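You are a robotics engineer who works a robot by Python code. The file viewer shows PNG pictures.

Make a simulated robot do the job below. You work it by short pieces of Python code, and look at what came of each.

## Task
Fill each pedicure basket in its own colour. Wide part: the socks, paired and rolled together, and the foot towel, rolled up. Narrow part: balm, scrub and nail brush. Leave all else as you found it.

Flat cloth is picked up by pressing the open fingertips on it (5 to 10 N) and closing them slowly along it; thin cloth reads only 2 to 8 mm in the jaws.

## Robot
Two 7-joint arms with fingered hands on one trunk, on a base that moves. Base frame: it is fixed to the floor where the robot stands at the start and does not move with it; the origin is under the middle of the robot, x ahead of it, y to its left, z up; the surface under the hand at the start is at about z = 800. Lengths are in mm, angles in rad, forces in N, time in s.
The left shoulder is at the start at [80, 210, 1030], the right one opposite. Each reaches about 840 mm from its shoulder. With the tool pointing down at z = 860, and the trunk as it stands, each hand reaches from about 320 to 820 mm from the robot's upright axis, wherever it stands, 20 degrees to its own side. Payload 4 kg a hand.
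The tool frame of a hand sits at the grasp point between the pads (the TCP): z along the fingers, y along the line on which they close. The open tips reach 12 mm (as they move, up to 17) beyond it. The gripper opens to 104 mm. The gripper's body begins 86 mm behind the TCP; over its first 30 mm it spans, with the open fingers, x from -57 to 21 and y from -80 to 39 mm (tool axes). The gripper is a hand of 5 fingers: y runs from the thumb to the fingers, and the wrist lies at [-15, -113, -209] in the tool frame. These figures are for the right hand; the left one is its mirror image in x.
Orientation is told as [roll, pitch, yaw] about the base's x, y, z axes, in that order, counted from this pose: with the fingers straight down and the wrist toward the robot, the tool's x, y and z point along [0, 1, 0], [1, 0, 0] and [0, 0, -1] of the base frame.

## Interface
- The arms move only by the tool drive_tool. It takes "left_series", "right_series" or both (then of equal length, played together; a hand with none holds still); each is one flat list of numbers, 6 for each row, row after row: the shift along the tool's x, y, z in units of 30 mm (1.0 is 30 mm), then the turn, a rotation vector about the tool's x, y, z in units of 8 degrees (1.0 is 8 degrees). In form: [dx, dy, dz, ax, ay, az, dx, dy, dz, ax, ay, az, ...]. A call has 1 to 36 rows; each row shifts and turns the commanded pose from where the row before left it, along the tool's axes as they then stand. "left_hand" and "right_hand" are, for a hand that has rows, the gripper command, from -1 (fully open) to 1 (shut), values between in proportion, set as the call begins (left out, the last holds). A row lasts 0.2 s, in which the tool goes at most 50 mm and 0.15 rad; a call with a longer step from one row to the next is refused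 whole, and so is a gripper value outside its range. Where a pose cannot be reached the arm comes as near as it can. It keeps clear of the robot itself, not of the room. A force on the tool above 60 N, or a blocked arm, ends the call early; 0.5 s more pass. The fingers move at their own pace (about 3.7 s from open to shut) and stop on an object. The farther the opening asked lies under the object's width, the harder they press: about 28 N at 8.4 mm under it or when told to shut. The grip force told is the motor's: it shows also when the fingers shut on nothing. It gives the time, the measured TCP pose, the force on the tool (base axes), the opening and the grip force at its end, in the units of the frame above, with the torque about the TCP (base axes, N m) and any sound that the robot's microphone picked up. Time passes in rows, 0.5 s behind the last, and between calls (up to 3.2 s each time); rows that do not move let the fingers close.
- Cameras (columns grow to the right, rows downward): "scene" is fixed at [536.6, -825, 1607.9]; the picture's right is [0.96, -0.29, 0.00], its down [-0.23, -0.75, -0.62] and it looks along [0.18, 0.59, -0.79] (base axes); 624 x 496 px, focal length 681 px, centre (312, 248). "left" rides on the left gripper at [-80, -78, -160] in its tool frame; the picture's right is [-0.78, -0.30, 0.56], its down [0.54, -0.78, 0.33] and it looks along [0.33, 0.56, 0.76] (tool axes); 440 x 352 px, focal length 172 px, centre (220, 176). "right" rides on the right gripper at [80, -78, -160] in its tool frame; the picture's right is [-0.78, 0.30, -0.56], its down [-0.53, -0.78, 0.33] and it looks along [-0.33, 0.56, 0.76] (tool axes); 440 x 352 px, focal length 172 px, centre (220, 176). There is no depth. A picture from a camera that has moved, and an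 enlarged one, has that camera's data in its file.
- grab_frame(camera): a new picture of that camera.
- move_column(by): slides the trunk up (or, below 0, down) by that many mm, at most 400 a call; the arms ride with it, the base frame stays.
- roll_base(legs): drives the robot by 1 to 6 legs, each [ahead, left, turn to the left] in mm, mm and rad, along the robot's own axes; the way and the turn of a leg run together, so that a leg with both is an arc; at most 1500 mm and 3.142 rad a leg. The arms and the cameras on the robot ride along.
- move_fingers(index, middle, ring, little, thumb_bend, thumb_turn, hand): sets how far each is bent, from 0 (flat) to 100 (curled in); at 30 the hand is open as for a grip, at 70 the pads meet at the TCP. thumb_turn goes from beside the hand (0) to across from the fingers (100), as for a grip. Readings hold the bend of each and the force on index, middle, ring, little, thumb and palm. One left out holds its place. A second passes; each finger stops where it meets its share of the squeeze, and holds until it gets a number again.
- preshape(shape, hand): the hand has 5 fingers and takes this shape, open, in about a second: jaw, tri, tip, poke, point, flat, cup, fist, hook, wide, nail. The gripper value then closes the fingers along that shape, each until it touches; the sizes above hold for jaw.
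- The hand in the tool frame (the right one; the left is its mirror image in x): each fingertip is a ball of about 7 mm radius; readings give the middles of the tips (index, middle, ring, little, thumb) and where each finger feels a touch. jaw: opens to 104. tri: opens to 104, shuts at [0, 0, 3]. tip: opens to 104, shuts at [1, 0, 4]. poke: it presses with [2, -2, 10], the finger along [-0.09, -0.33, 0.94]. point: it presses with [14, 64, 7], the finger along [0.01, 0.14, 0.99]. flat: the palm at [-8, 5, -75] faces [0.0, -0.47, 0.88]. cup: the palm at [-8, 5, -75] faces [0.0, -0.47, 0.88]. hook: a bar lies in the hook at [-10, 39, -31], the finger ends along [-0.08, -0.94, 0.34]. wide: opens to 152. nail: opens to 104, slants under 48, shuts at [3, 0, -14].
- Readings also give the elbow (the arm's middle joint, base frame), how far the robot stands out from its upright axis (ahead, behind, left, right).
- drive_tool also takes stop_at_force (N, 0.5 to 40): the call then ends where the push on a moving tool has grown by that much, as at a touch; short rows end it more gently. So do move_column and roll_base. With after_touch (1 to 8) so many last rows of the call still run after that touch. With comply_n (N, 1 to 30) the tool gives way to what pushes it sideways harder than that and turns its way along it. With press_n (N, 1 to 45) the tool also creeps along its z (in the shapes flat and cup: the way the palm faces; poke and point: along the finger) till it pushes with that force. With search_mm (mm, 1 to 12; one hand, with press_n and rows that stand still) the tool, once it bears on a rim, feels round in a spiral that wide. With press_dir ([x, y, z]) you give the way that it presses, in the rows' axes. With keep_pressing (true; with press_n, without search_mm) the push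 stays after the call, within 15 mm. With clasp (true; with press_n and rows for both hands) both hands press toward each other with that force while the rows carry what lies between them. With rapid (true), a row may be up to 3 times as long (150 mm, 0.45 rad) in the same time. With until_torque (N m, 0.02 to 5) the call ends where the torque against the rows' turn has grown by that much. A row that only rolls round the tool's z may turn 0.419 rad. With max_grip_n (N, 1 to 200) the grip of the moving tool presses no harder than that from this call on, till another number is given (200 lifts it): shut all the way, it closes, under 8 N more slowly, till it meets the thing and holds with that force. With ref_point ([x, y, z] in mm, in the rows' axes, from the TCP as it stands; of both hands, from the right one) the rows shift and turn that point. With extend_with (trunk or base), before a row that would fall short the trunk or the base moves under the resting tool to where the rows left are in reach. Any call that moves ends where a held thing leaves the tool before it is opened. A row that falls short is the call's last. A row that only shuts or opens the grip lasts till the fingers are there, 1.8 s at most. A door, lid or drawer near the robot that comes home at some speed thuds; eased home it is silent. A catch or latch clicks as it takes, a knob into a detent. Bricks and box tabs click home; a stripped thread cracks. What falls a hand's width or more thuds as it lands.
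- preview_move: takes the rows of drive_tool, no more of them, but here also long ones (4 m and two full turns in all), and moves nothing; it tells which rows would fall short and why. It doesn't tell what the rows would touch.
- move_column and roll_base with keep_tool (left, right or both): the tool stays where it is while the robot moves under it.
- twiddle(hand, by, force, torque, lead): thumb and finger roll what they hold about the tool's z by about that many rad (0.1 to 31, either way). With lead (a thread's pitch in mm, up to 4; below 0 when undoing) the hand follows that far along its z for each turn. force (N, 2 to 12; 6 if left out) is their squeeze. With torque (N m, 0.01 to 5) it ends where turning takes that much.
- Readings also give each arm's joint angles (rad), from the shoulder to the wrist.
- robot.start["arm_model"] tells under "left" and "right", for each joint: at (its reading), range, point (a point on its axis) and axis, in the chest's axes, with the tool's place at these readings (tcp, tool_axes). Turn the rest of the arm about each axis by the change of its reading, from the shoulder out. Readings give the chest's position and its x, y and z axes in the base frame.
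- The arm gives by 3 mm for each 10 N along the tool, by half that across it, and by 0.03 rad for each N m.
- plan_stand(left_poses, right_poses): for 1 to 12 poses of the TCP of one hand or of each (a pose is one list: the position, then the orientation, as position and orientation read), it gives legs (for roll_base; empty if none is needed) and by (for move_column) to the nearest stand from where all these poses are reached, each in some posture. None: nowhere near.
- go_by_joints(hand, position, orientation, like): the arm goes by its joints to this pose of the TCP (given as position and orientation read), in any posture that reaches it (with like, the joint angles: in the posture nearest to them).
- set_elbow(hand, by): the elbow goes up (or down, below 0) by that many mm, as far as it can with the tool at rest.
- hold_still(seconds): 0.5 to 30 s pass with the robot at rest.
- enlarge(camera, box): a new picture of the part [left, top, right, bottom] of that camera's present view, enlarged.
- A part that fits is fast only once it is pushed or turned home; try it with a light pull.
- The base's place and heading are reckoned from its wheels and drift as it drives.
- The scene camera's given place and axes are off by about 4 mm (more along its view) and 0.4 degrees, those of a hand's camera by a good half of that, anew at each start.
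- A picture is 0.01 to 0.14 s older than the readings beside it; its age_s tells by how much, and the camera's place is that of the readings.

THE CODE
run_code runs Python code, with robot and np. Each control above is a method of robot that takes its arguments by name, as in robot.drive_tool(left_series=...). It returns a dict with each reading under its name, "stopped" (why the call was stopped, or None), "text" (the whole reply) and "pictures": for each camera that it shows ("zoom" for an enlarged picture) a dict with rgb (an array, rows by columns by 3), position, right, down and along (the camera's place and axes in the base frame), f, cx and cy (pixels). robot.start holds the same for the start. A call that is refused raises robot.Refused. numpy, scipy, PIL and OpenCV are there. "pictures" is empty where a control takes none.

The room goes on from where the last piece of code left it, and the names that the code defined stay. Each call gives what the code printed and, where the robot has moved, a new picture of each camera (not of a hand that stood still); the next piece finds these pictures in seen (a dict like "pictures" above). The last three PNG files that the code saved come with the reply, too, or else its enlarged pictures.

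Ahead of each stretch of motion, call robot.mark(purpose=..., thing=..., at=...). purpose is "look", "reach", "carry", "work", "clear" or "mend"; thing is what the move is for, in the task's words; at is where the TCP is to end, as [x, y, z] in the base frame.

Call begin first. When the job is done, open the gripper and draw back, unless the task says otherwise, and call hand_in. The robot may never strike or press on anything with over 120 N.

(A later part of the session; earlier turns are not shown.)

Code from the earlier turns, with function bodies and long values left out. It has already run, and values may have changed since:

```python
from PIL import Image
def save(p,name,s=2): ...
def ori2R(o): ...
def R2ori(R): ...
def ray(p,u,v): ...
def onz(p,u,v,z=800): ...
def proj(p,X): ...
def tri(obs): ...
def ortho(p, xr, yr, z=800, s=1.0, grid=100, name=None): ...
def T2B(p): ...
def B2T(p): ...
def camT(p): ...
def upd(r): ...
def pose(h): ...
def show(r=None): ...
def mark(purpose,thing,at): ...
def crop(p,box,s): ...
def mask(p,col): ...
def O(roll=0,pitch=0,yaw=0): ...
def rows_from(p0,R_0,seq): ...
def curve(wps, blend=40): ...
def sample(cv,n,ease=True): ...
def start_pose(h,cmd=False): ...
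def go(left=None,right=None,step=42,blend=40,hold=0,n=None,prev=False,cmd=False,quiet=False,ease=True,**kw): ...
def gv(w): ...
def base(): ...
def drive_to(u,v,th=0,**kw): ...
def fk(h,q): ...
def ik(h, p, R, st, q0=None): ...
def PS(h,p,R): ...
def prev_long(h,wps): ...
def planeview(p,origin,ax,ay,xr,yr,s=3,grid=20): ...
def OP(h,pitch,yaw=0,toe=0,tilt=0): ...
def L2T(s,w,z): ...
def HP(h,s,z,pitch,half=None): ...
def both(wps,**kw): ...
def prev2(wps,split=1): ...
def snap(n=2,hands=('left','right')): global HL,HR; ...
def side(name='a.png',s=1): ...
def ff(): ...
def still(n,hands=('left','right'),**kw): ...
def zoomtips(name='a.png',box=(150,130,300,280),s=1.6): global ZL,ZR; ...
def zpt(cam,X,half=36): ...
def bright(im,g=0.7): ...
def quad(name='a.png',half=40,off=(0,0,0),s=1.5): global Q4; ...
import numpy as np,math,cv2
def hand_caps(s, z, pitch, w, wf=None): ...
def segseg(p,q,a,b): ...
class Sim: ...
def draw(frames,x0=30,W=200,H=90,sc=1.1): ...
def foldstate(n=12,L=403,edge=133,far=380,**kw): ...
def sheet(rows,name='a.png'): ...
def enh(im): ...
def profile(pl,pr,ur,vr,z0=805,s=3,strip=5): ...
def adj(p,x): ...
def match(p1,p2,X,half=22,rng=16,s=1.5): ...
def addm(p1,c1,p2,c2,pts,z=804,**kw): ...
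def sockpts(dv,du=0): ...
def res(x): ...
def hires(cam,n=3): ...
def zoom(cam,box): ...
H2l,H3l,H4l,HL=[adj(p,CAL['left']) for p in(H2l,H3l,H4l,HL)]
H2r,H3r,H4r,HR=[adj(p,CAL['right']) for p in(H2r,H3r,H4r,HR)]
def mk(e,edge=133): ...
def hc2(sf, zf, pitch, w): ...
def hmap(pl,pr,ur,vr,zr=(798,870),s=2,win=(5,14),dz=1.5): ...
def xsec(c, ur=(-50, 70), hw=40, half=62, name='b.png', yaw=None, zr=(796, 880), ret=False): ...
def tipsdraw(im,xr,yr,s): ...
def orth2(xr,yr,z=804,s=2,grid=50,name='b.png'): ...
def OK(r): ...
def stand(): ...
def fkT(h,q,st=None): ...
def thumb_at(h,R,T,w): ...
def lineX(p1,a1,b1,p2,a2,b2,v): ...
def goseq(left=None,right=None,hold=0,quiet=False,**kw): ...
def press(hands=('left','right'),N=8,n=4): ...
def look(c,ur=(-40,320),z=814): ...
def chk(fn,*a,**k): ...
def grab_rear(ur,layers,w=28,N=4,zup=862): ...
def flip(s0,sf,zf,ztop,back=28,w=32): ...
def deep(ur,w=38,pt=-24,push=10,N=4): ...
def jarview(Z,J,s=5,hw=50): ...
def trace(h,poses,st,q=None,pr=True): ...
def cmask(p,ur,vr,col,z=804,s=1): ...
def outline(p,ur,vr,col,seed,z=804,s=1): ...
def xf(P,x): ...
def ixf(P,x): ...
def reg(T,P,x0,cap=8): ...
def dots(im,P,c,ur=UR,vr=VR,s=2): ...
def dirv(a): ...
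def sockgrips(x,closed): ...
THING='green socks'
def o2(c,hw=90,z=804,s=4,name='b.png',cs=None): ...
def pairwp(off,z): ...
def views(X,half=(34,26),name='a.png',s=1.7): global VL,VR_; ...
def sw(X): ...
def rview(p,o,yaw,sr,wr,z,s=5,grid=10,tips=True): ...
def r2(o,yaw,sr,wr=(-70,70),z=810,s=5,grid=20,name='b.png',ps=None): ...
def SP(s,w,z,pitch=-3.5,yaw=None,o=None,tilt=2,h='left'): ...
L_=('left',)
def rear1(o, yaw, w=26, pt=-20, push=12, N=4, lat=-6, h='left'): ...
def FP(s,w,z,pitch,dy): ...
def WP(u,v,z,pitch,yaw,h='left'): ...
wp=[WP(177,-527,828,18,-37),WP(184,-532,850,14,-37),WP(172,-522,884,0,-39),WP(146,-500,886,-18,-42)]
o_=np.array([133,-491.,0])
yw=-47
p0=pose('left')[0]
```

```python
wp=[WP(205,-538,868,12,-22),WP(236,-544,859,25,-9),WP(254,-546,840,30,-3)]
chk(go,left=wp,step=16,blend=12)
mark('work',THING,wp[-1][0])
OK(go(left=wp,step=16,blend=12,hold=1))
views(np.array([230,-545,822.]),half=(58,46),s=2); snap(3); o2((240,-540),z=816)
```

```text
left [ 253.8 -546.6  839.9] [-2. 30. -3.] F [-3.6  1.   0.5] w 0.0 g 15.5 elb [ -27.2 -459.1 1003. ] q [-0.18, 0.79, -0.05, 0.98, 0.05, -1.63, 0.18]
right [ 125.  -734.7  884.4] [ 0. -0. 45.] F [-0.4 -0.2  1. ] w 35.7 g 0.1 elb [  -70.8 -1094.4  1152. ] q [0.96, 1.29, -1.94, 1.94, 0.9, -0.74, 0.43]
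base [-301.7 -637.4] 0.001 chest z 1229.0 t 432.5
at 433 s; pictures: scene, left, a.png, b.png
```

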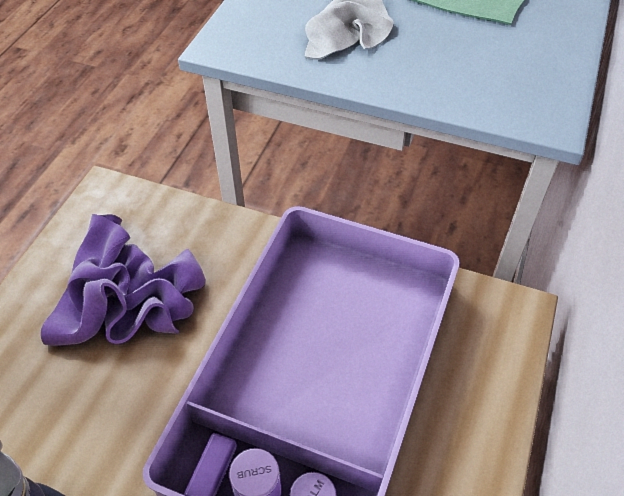

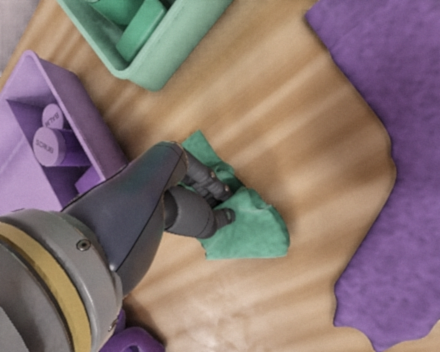

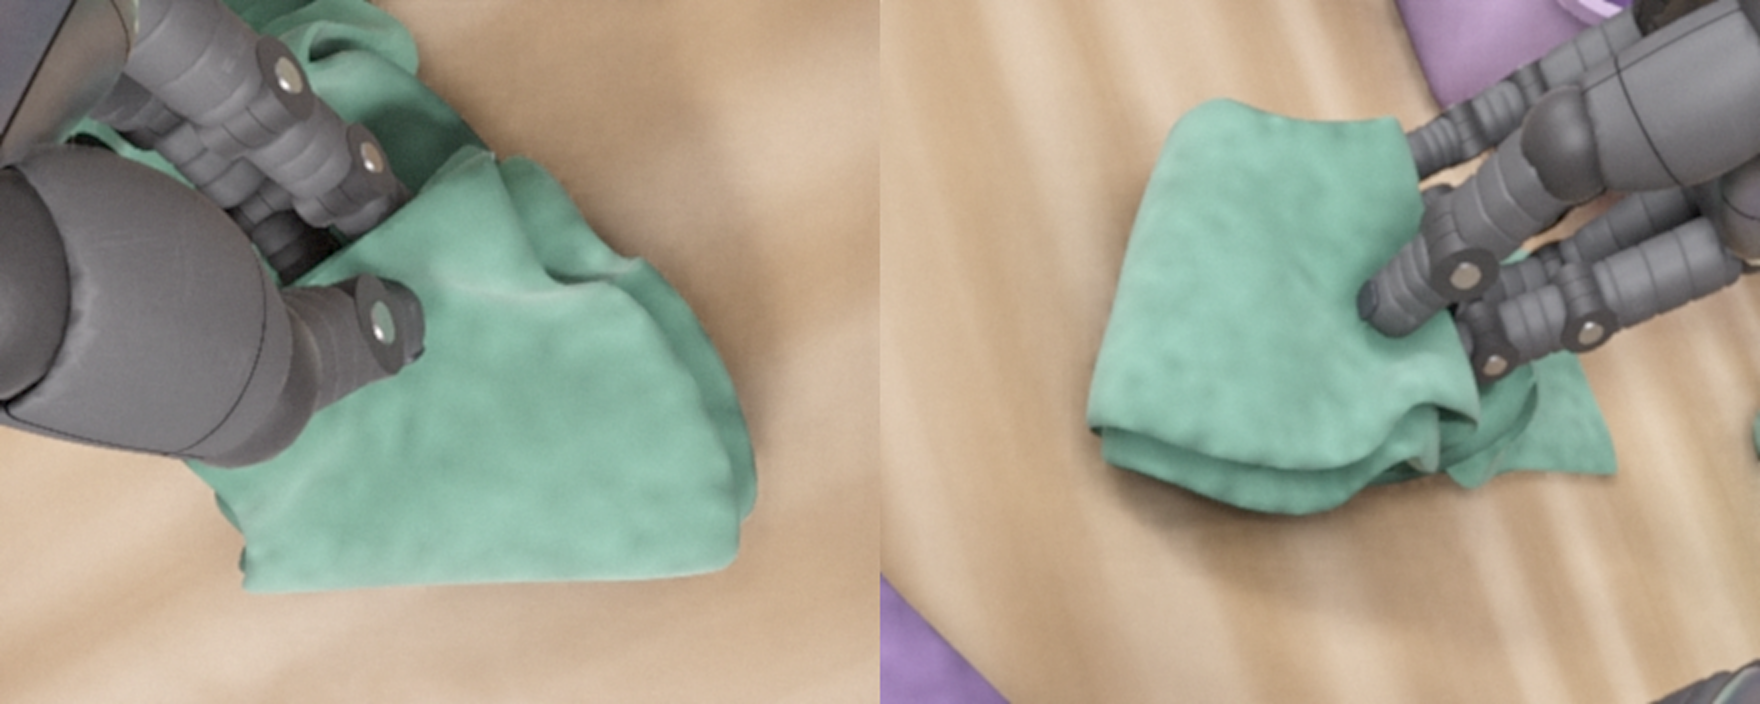

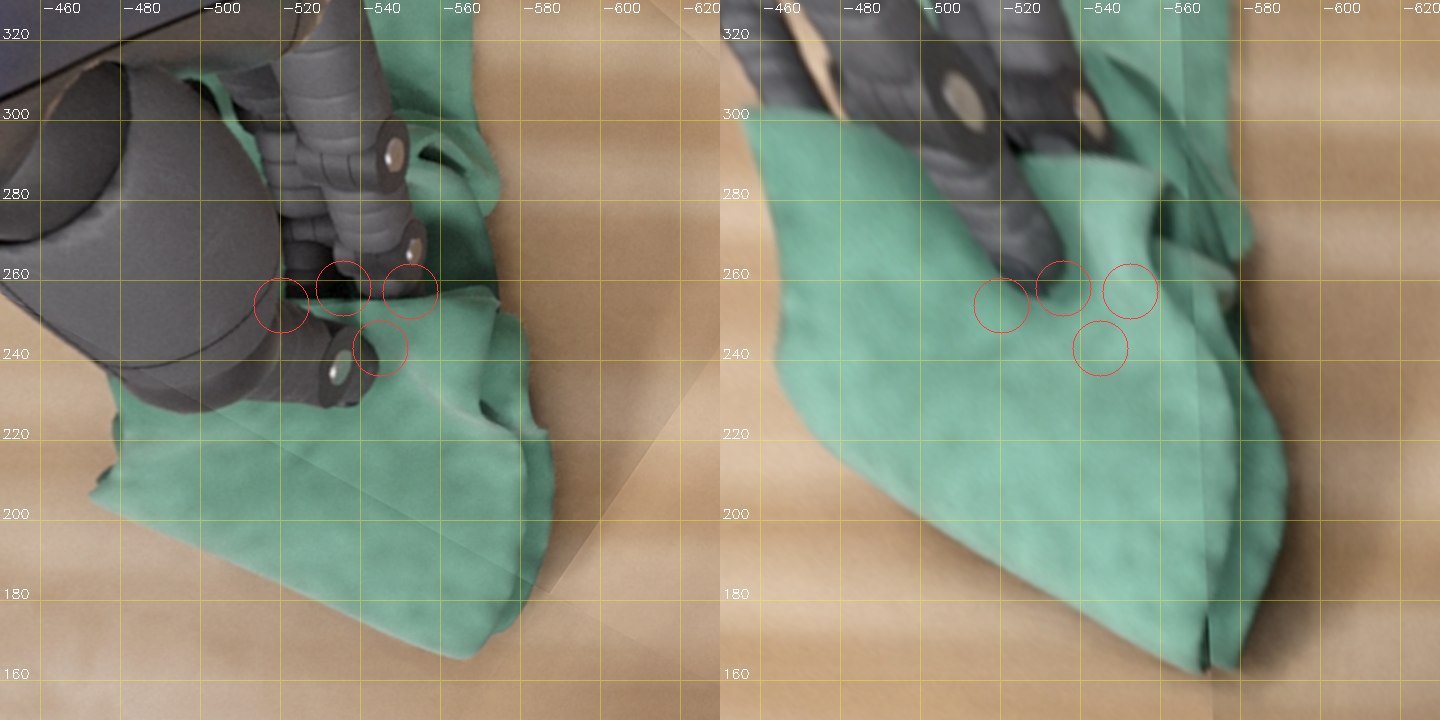

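```python
OK(go(left=[WP(253,-546,834,28,-3)],n=2,ease=False,hold=2,left_hand=gv(22),quiet=True))
wp=[WP(268,-547,856,22,-3),WP(258,-544,892,4,-10),WP(205,-533,896,-18,-20)]
chk(go,left=wp,step=22,blend=12)
OK(go(left=wp,step=22,blend=12,hold=1,left_hand=gv(42)))
views(np.array([250,-540,818.]),half=(58,46),s=2); snap(3); o2((262,-540),z=812,hw=110,s=3.5)
```

```text
left [ 205.  -533.1  896.5] [ -2. -18. -20.] F [-0.  -0.5 -1.1] w 41.0 g 0.1 elb [-221.5 -424.4  928. ] q [-0.05, 0.07, -0.05, 1.89, 0.28, -1.03, -0.27]
right [ 125.  -734.6  884.4] [ 0. -0. 45.] F [-0.4 -0.1  0.9] w 35.7 g 0.1 elb [  -70.8 -1094.4  1152. ] q [0.96, 1.29, -1.94, 1.94, 0.9, -0.73, 0.43]
base [-301.7 -637.4] 0.001 chest z 1229.0 t 437.4
at 437 s; pictures: scene, left, a.png, b.png
```

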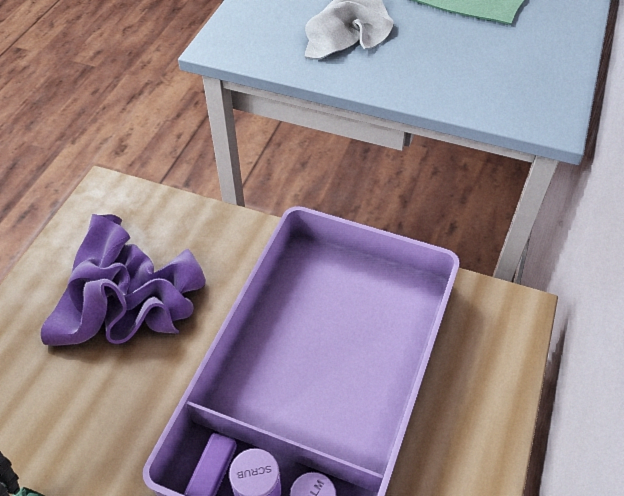

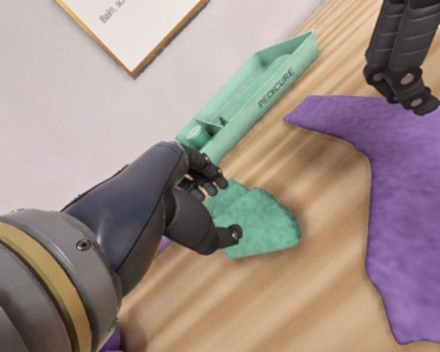

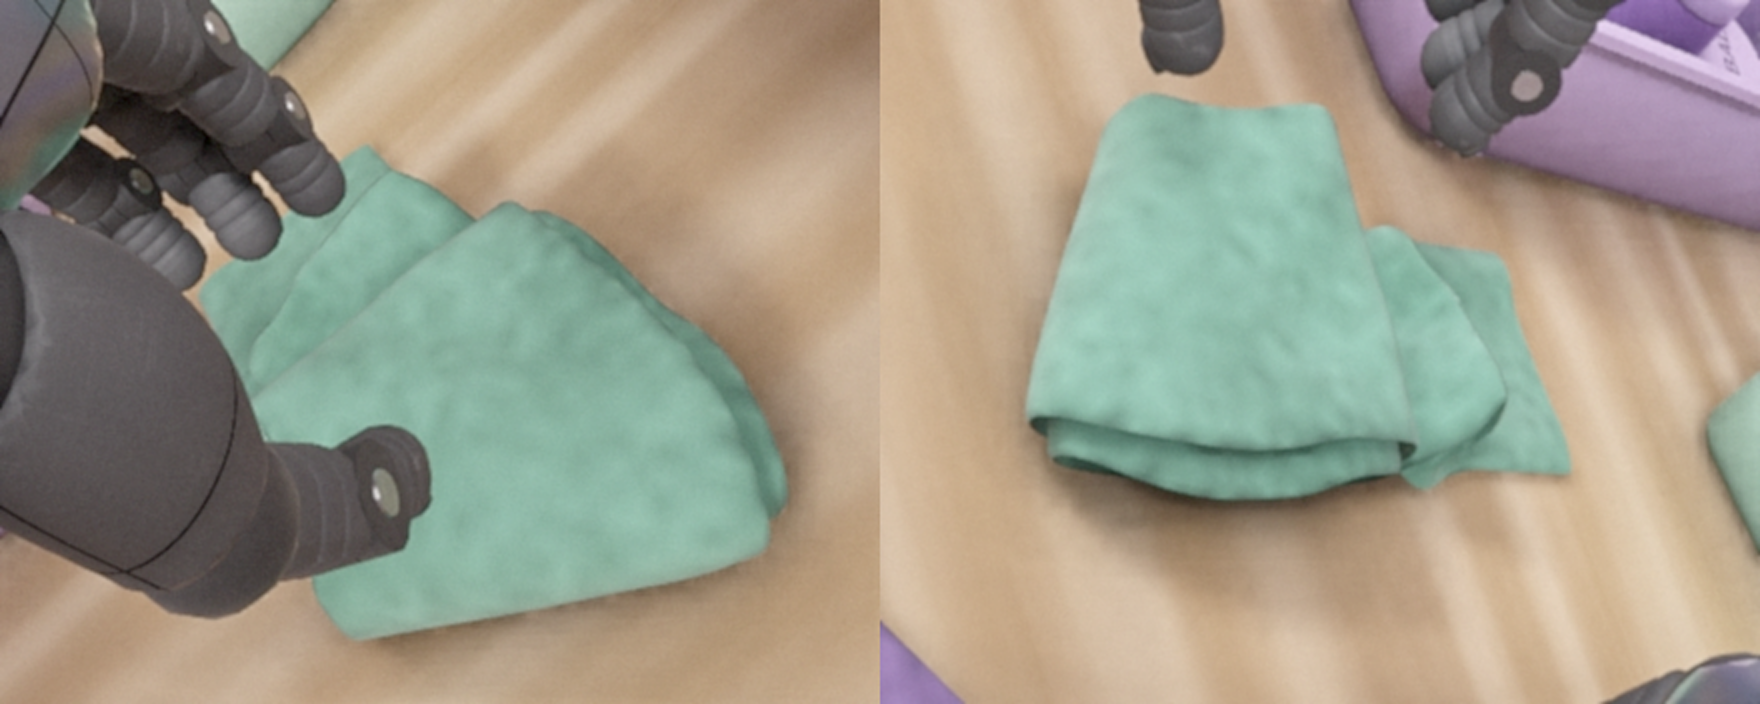

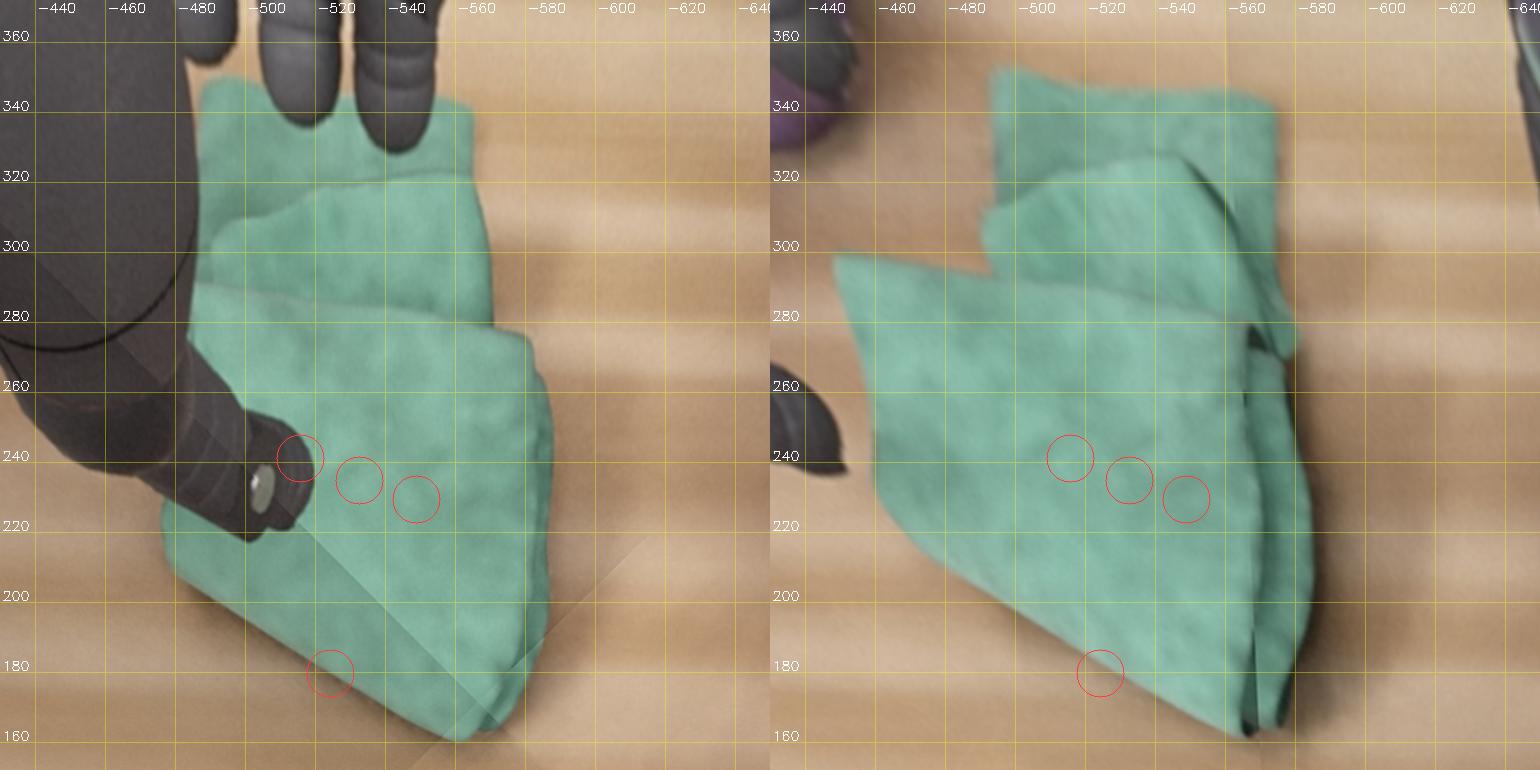

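```python
for st in [(-134,-930,-0.35,1230),(-134,-900,-0.25,1230),(-134,-980,-0.45,1230)]:
    print(st)
    trace('left',[((480,-770,1035),OP('left',-3,0)),((672,-770,1020),OP('left',-8,3)),((675,-770,955),OP('left',-8,3)),((605,-773,880),OP('left',-4,3)),((652,-770,848),OP('left',4,3)),((660,-770,900),OP('left',0,3))],st)
```

```text
(-134, -930, -0.35, 1230)
left [ 480 -770 1035] [ 0. -3.  0.] e 0.0 [ 0.3  0.7  0.1  1.8 -0.1 -1.8 -0.1] elb [ 189. -775.  987.]
left [ 672 -770 1020] [ 0. -8.  3.] e 0.0 [ 0.3  1.1  0.1  0.9 -0.1 -1.2  0. ] elb [ 264. -773. 1067.]
left [ 675 -770  955] [ 0. -8.  3.] e 0.0 [ 0.3  1.   0.1  0.9 -0.1 -1.1  0. ] elb [ 248. -772. 1044.]
left [ 605 -773  880] [ 0. -4.  3.] e 0.0 [ 0.3  0.7  0.1  1.1 -0.1 -1.1  0. ] elb [ 189. -773.  987.]
left [ 652 -770  848] [0. 4. 3.] e 0.0 [ 0.3  1.   0.1  0.6 -0.1 -1.   0. ] elb [ 251. -768. 1047.]
left [ 660 -770  900] [0. 0. 3.] e 0.0 [ 0.3  1.   0.1  0.7 -0.1 -1.1  0. ] elb [ 250. -770. 1046.]
(-134, -900, -0.25, 1230)
left [ 480 -770 1035] [ 0. -3.  0.] e 0.0 [ 0.1  0.7  0.1  1.7 -0.1 -1.8  0.1] elb [ 179. -743.  994.]
left [ 672 -770 1020] [ 0. -8.  3.] e 0.0 [ 0.1  1.1  0.   0.8 -0.1 -1.2  0.1] elb [ 256. -742. 1085.]
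left [ 675 -770  955] [ 0. -8.  3.] e 0.0 [ 0.1  1.1  0.   0.7 -0.1 -1.   0.1] elb [ 243. -740. 1063.]
left [ 605 -773  880] [ 0. -4.  3.] e 0.0 [ 0.1  0.8  0.   1.  -0.1 -1.1  0.2] elb [ 186. -739. 1000.]
left [ 652 -770  848] [0. 4. 3.] e 0.0 [ 0.2  1.1  0.   0.4 -0.1 -0.9  0.2] elb [ 251. -738. 1075.]
left [ 660 -770  900] [0. 0. 3.] e 0.0 [ 0.1  1.1  0.   0.6 -0.1 -1.   0.1] elb [ 247. -740. 1069.]
(-134, -980, -0.45, 1230)
left [ 480 -770 1035] [ 0. -3.  0.] e 0.0 [ 0.5  0.7  0.2  1.8  0.  -1.8 -0.2] elb [ 204. -819.  985.]
left [ 672 -770 1020] [ 0. -8.  3.] e 0.0 [ 0.5  1.   0.2  1.  -0.1 -1.3 -0.1] elb [ 275. -816. 1058.]
left [ 675 -770  955] [ 0. -8.  3.] e 0.0 [ 0.5  0.9  0.2  1.  -0.  -1.1 -0.1] elb [ 257. -817. 1034.]
left [ 605 -773  880] [ 0. -4.  3.] e 0.0 [ 0.5  0.7  0.2  1.2 -0.  -1.1 -0.1] elb [ 197. -822.  981.]
left [ 652 -770  848] [0. 4. 3.] e 0.0 [ 0.5  0.9  0.1  0.7 -0.1 -1.  -0.1] elb [ 256. -812. 1033.]
left [ 660 -770  900] [0. 0. 3.] e 0.0 [ 0.5  0.9  0.1  0.8 -0.1 -1.1 -0.1] elb [ 257. -814. 1035.]
at 437 s; pictures: none, as the robot has not moved
```

```python
o_=np.array([183,-528.,0]); yw=-12
s0=rear1(o_,yw,w=46,pt=-22,push=17,lat=-3)
p0=pose('left')[0]
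wp=[WP(p0[0]+8,p0[1]-1,850,-14,-11),WP(272,-536,905,-6,-8),WP(305,-540,990,-3,-6),WP(310,-540,1030,-3,-6)]
chk(go,left=wp,step=26,blend=20)
mark('carry',THING,(652,-770,848))
OK(go(left=wp,step=26,blend=20,hold=3))
snap(2); side()
```

```text
left ff [0.0, 0.1, 0.0, 0.0, 2.1, 0.0] tips [[226.8, -547.4, 831.1], [230.3, -530.6, 831.0], [234.5, -513.7, 834.7], [173.2, -529.1, 809.6]]
right ff [0.0, 0.0, 0.0, 0.0, 0.0, 0.1] tips [[138.5, -713.0, 880.2], [149.8, -725.8, 880.4], [160.8, -737.1, 884.7], [107.2, -752.3, 881.0]]
left [ 214.9 -538.1  824.6] [ -2. -22. -12.] F [-1.2  0.3  5.3] w 1.0 g 16.7 elb [-253.7 -419.8  930. ] q [-0.1, -0.04, -0.1, 1.7, 0.06, -0.62, -0.04]
right [ 124.8 -734.8  884.4] [ 0. -0. 45.] F [ 0.1 -0.   1.1] w 35.7 g 0.1 elb [  -70.8 -1094.4  1152. ] q [0.96, 1.29, -1.94, 1.94, 0.9, -0.73, 0.43]
base [-301.7 -637.4] 0.001 chest z 1229.0 t 443.1
left ff [0.0, 0.0, 0.0, 0.0, 0.0, 0.0] tips [[221.4, -545.5, 822.4], [227.1, -528.8, 823.5], [224.1, -511.5, 823.2], [202.4, -534.7, 816.0]]
right ff [0.0, 0.0, 0.0, 0.0, 0.0, 0.1] tips [[138.2, -713.2, 880.3], [149.6, -726.0, 880.5], [160.5, -737.3, 884.8], [106.9, -752.4, 881.1]]
left [ 311.  -540.4 1026.8] [-2. -3. -6.] F [-2.  -1.4 -0.5] w 0.0 g 15.9 elb [ -14.  -451.7 1014. ] q [-0.13, 0.84, -0.08, 1.48, 0.03, -1.62, 0.12]
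right [ 125.1 -734.7  884.4] [ 0. -0. 45.] F [ 0.1 -0.   1. ] w 35.7 g 0.0 elb [  -70.8 -1094.4  1152. ] q [0.96, 1.29, -1.94, 1.94, 0.9, -0.74, 0.43]
base [-301.7 -637.4] 0.001 chest z 1229.0 t 446.6
at 447 s; pictures: scene, left, a.png
```

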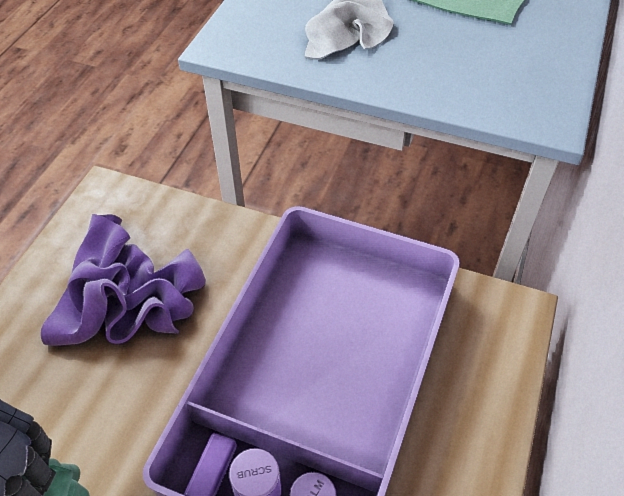

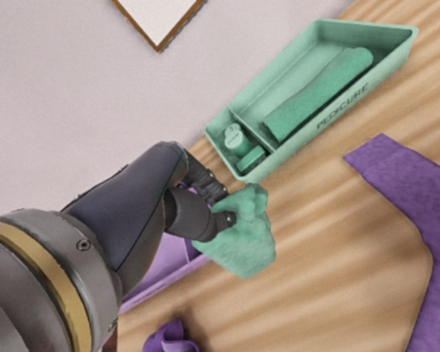

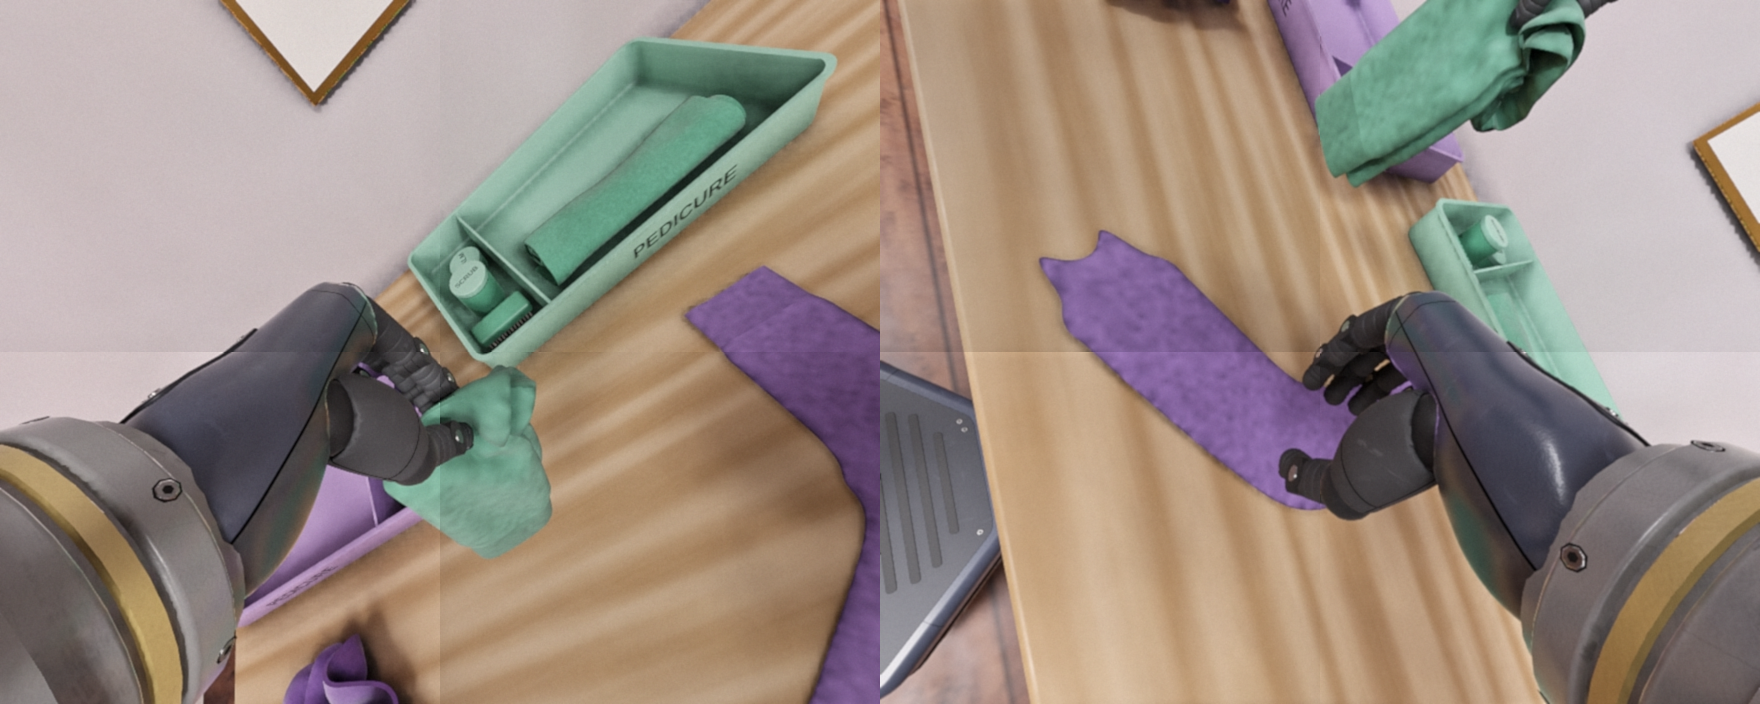

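```python
Z=zoom('right',[200,0,360,128]); save(Z,'a.png',3)
P=pose('left')[0]; print(P)
def onplane(p,u,v,X0,n):
    o,d=ray(p,u,v); return o+d*((X0-o)@n)/(d@n)
for nm,px,vv in [('outer R',(1333-880,178),-42),('inner R',(1355-880,186),-42),('outer L',(1317-880,97),42),('bundle bottom R',(1488-880,130),-42),('top R',(1585-880,30),-42)]:
    print(nm,onplane(HR,*px,P+[0,vv+3,0],np.array([0.1,1,0]))-P)
snap(3,L_); ortho(HL,(420,720),(-1000,-620),z=864,s=2.5,grid=20,name='b.png');
```

```text
[ 311.  -540.4 1026.8]
outer R [ -95.   -29.5 -136.4]
inner R [ -70.1  -32.  -137.7]
outer L [ -76.2   52.6 -133.7]
bundle bottom R [ -1.1 -38.9 -55.1]
top R [-12.1 -37.8  13.4]
at 447 s; pictures: a.png, b.png
```

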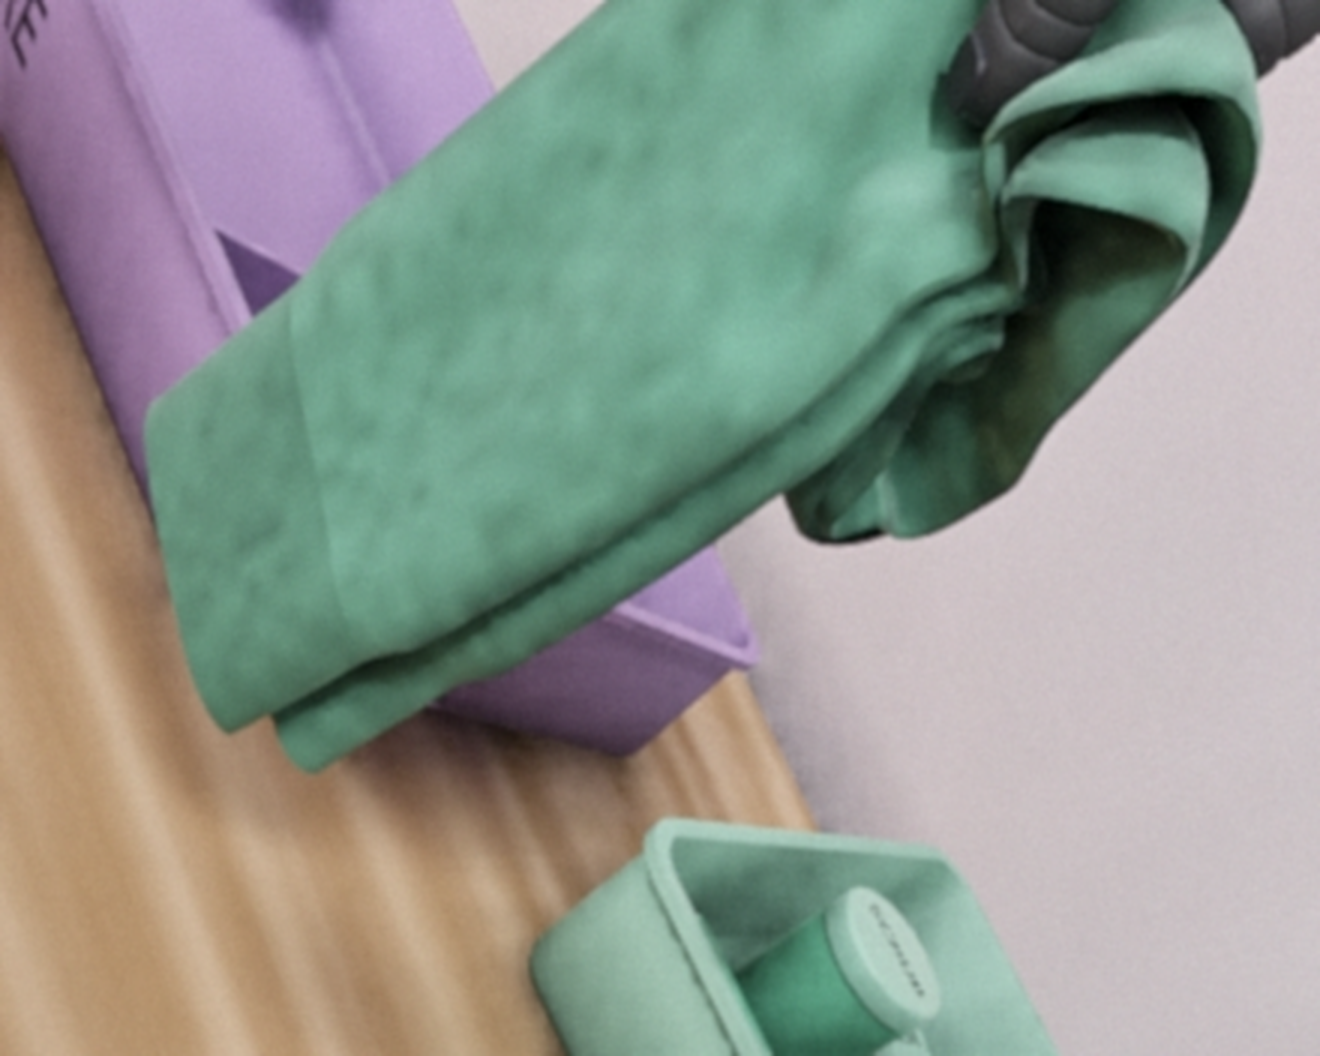

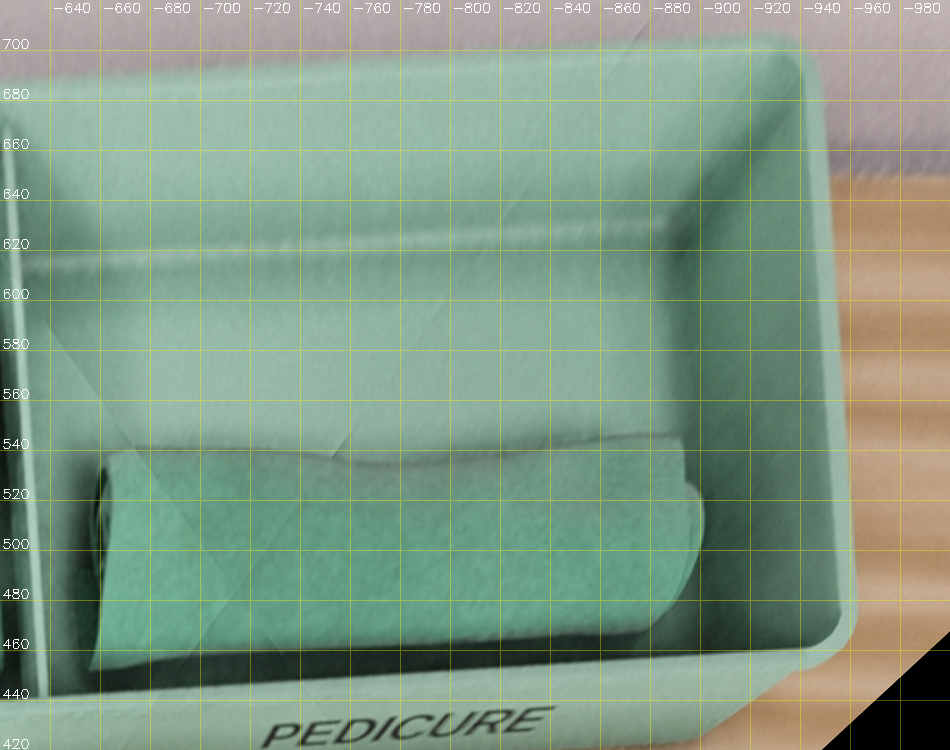

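```python
snap(2)
for nm,a,b in [('R',(551,513),(453,178)),('L',(490,557),(437,97))]:
    X,e=tri([(HL,*a),(HR,*b)]); print(nm,X-P,e)
save(zpt('left',P+[-20,0,-60],45),'a.png',2)
```

```text
R [ -38.8   19.4 -179.7] [2.4534534336690204, 2.4534534336690887]
L [ -50.6   80.3 -151. ] [0.6795718634629544, 0.6795718634628976]
at 447 s; pictures: a.png
```

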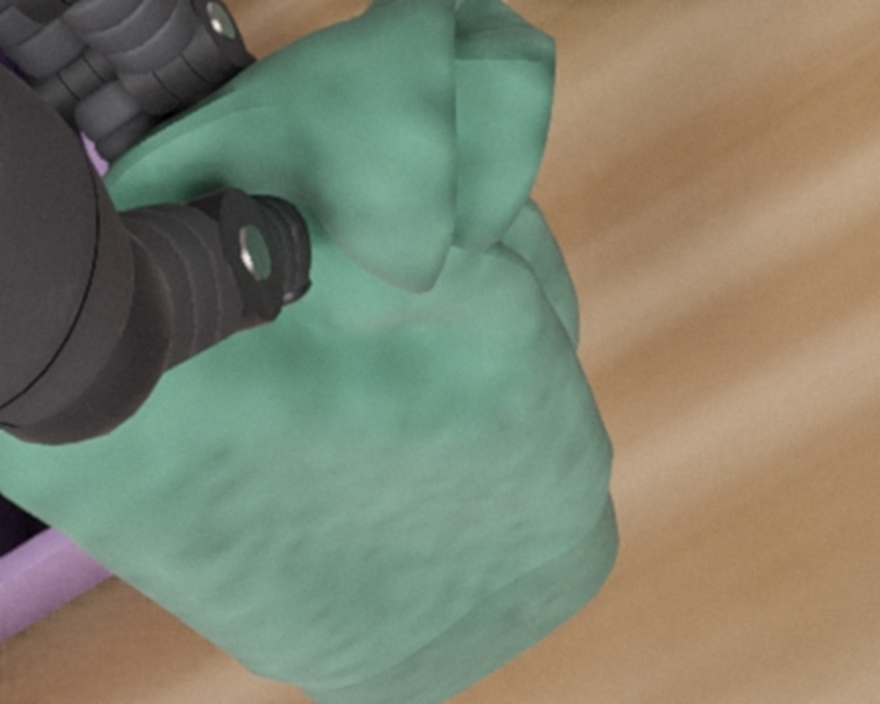

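```python
def WT(u,v,z,pitch,yaw,tilt,h='left'): return np.array([u,v,z],float),OP(h,pitch,yaw,0,tilt)
st=(-134,-860,-0.35,1230)
trace('left',[WT(480,-960,1065,-6,-20,10),WT(690,-815,1060,-14,3,12),WT(695,-815,975,-14,3,12),WT(615,-815,890,-6,6,8),WT(655,-813,845,4,13,2)],st)
OK(go(left=[WT(305,-500,1068,-6,0,10)],step=30,quiet=True))
OK(drive_to(-134,-865,-0.35))
wp=[WT(620,-840,1066,-11,-3,12),WT(688,-815,1045,-14,3,12)]
chk(go,left=wp,step=30,blend=40)
OK(go(left=wp,step=30,blend=40,hold=3))
snap(2); side()
```

```text
left [ 480. -960. 1065.] [-10.  -6. -20.] e 0.0 [-0.1  0.9 -0.   1.6  0.1 -1.6  0.2] elb [ 204. -783. 1019.]
left [ 690. -815. 1060.] [-12. -14.   3.] e 0.0 [ 0.2  1.1  0.1  0.9 -0.  -1.1  0.2] elb [ 267. -735. 1078.]
left [ 695. -815.  975.] [-12. -14.   3.] e 0.0 [ 0.2  1.   0.1  0.8 -0.  -0.9  0.2] elb [ 248. -731. 1048.]
left [ 615. -815.  890.] [-8. -6.  6.] e 0.0 [ 0.1  0.7  0.1  1.1 -0.1 -1.1  0.3] elb [ 192. -733.  993.]
left [ 655. -813.  845.] [-2.  4. 13.] e 0.0 [ 0.1  1.1  0.   0.4 -0.3 -1.   0.6] elb [ 259. -745. 1068.]
left [ 482.3 -938.2 1067.4] [-10.  -6. -19.] F [-0.3  0.1  0. ] w 0.0 g 15.7 elb [ 205.5 -775.8 1016. ] q [-0.07, 0.85, 0.02, 1.59, 0.09, -1.68, 0.16]
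right [  233.9 -1098.1   883.9] [ 0. -0. 25.] F [-0.3  0.4  0.5] w 35.7 g 0.1 elb [  -72.8 -1369.2  1152. ] q [0.96, 1.29, -1.94, 1.94, 0.9, -0.74, 0.43]
base [-133.5 -860.8] -0.343 chest z 1229.0 t 450.4
left [ 687.8 -813.3 1044.9] [-12. -14.   3.] F [-1.4 -0.  -0.4] w 0.0 g 16.1 elb [ 260.2 -738.7 1068.1] q [0.15, 1.07, 0.1, 0.94, -0.04, -1.1, 0.2]
right [  233.6 -1096.7   884.5] [ 0. -0. 25.] F [0.6 0.9 1. ] w 35.7 g 0.0 elb [  -72.8 -1369.2  1152. ] q [0.96, 1.29, -1.94, 1.94, 0.9, -0.74, 0.43]
base [-133.5 -860.8] -0.343 chest z 1229.0 t 453.3
at 454 s; pictures: scene, right, left, a.png
```

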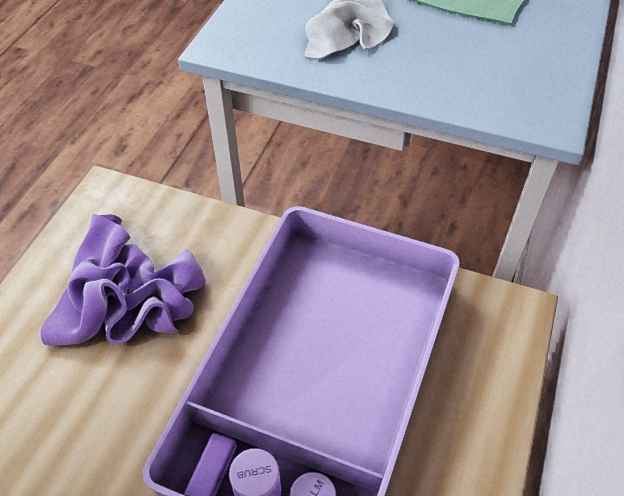

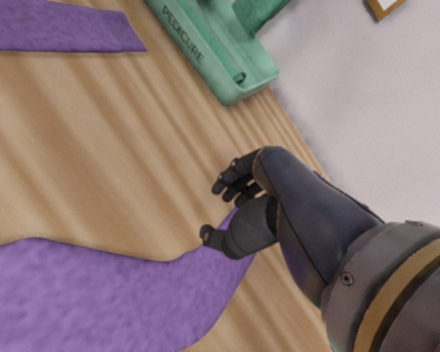

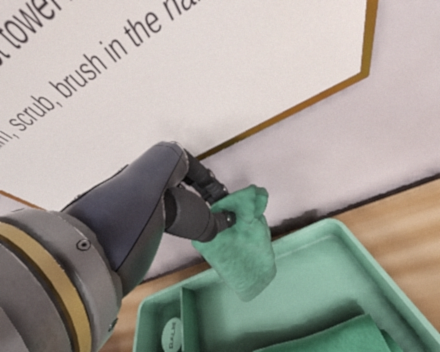

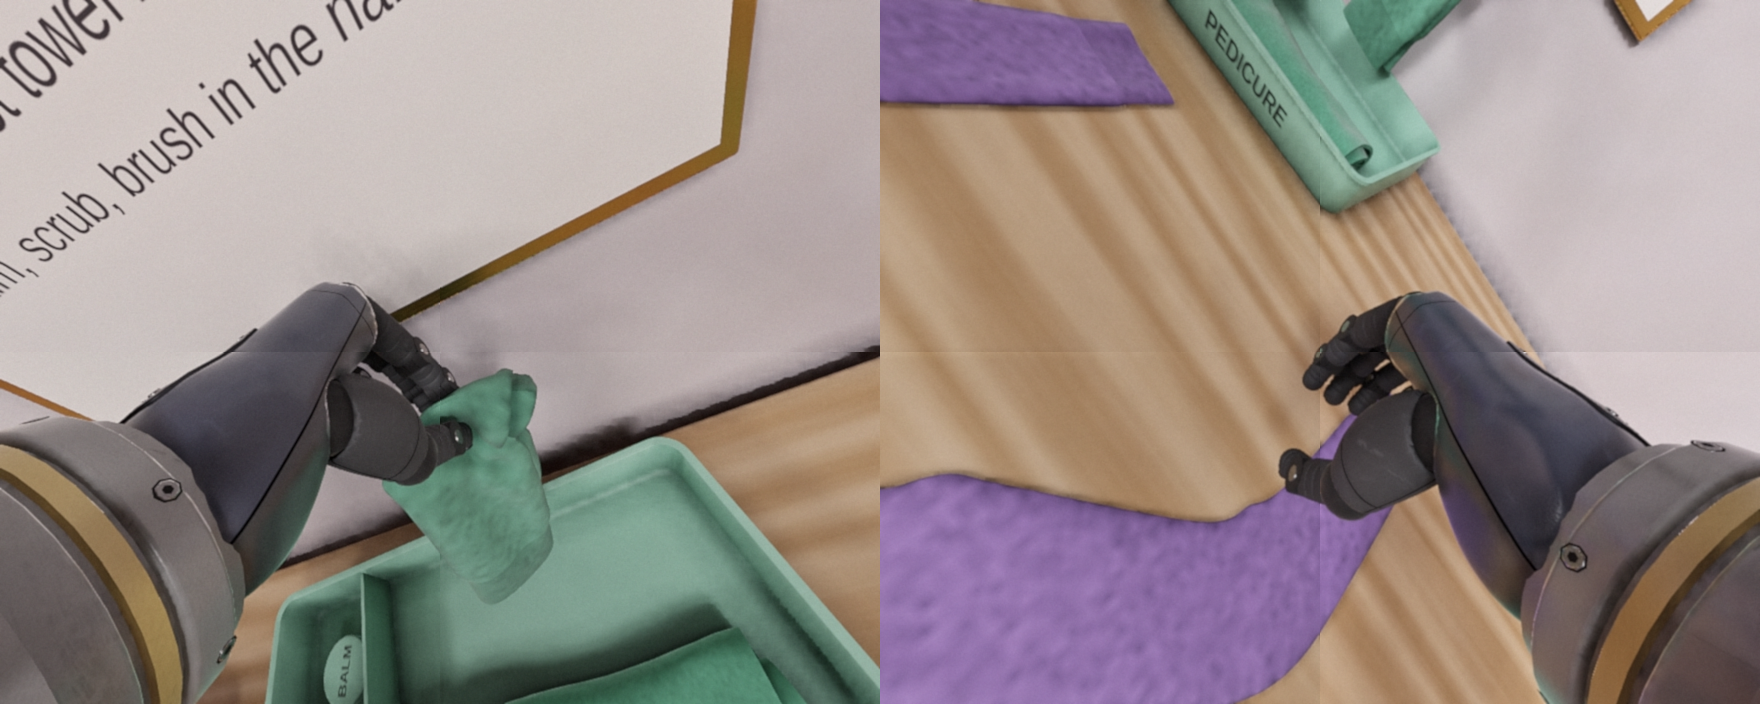

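```python
P=pose('left')[0]
for nm,a,b in [('R',(553,541),(506,73)),('L',(492,604),(465,8))]:
    X,e=tri([(HL,*a),(HR,*b)]); print(nm,X,X-P,e)
snap(3); Image.fromarray(np.hstack([ortho(HL,(520,790),(-980,-620),z=z,s=2.2,grid=20) for z in(864,806)])).save('b.png')
save(zoom('right',[200,0,300,80]),'a.png',2)
```

```text
R [ 662.5 -827.8  866.2] [ -25.3  -14.5 -178.7] [6.926547649250258, 6.926547649250109]
L [ 627.2 -760.5  879.9] [ -60.7   52.8 -165. ] [1.608724486520768, 1.6087244865207138]
at 454 s; pictures: b.png, a.png
```

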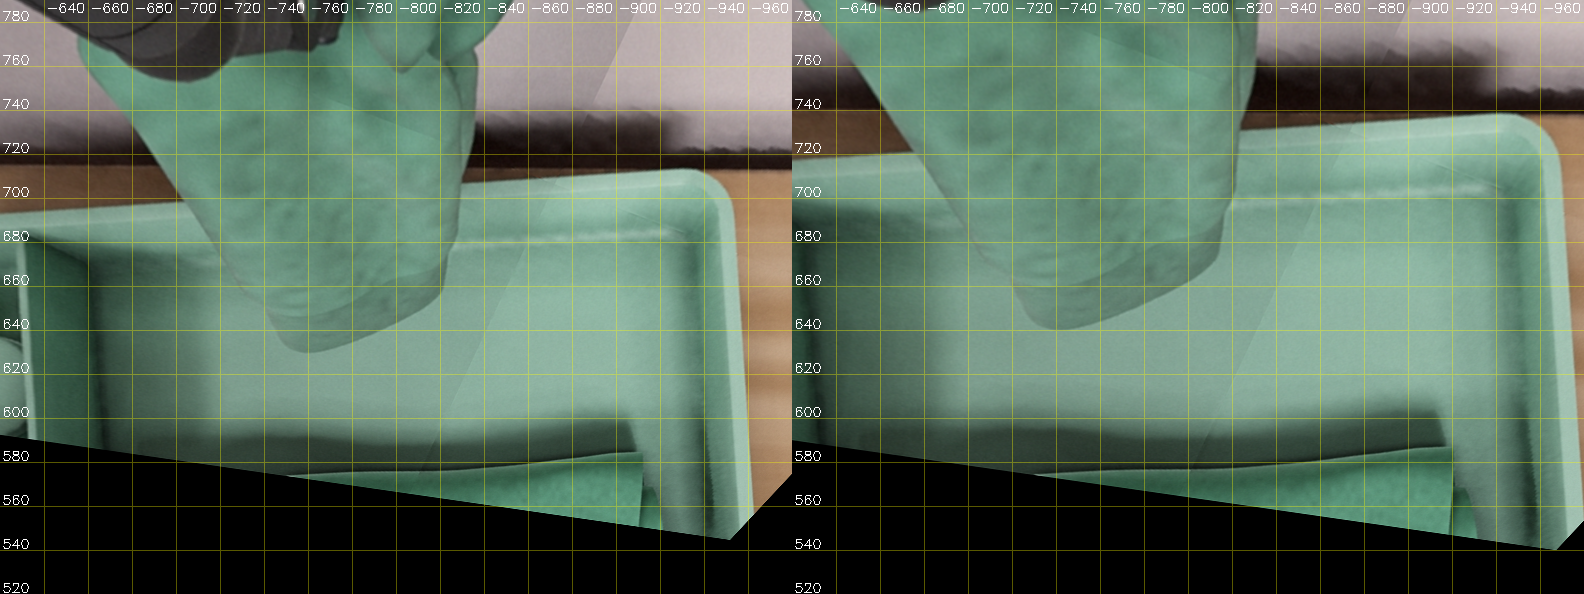

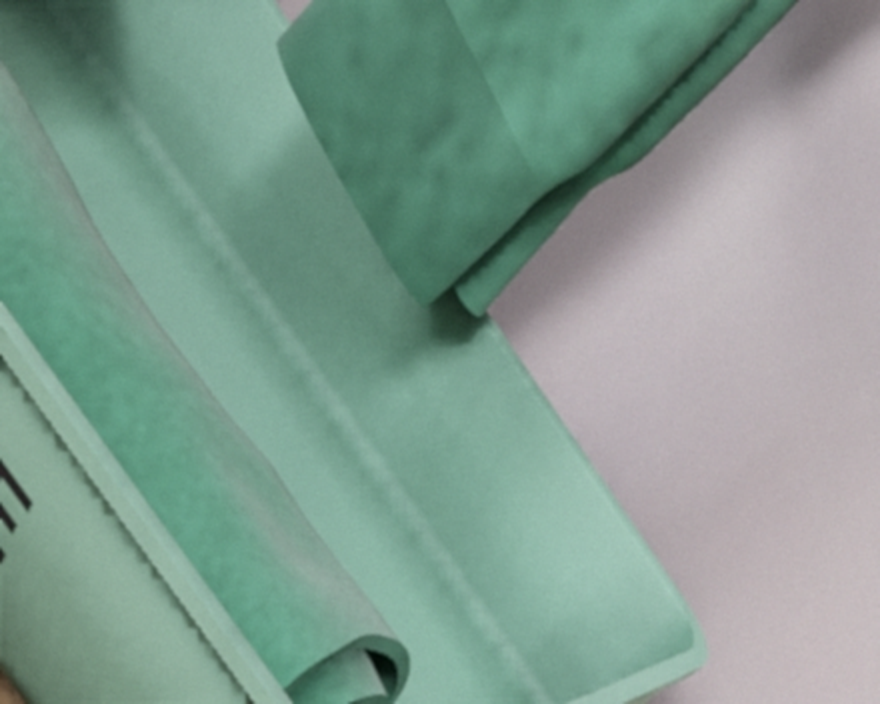

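```python
wp=[WT(703,-817,985,-19,-5,12),WT(694,-817,964,-18,-5,12),WT(628,-815,898,-10,-2,10),WT(616,-814,878,-6,0,8)]
chk(go,left=wp,step=18,blend=12)
OK(go(left=wp,step=18,blend=12,hold=2))
snap(2); side(); views(pose('left')[0]+[0,0,-40],half=(60,40),name='b.png')
```

```text
left [ 615.9 -814.3  878.3] [-8. -6. -0.] F [-2.   0.2  1.8] w 0.0 g 15.6 elb [ 191.8 -732.3  993. ] q [0.12, 0.73, 0.1, 1.04, -0.05, -1.01, 0.16]
right [  233.6 -1096.9   884.4] [ 0. -0. 25.] F [0.7 0.8 1. ] w 35.7 g 0.0 elb [  -72.8 -1369.2  1152. ] q [0.96, 1.29, -1.94, 1.94, 0.9, -0.74, 0.43]
base [-133.5 -860.8] -0.343 chest z 1229.0 t 457.3
at 457 s; pictures: scene, left, a.png, b.png
```

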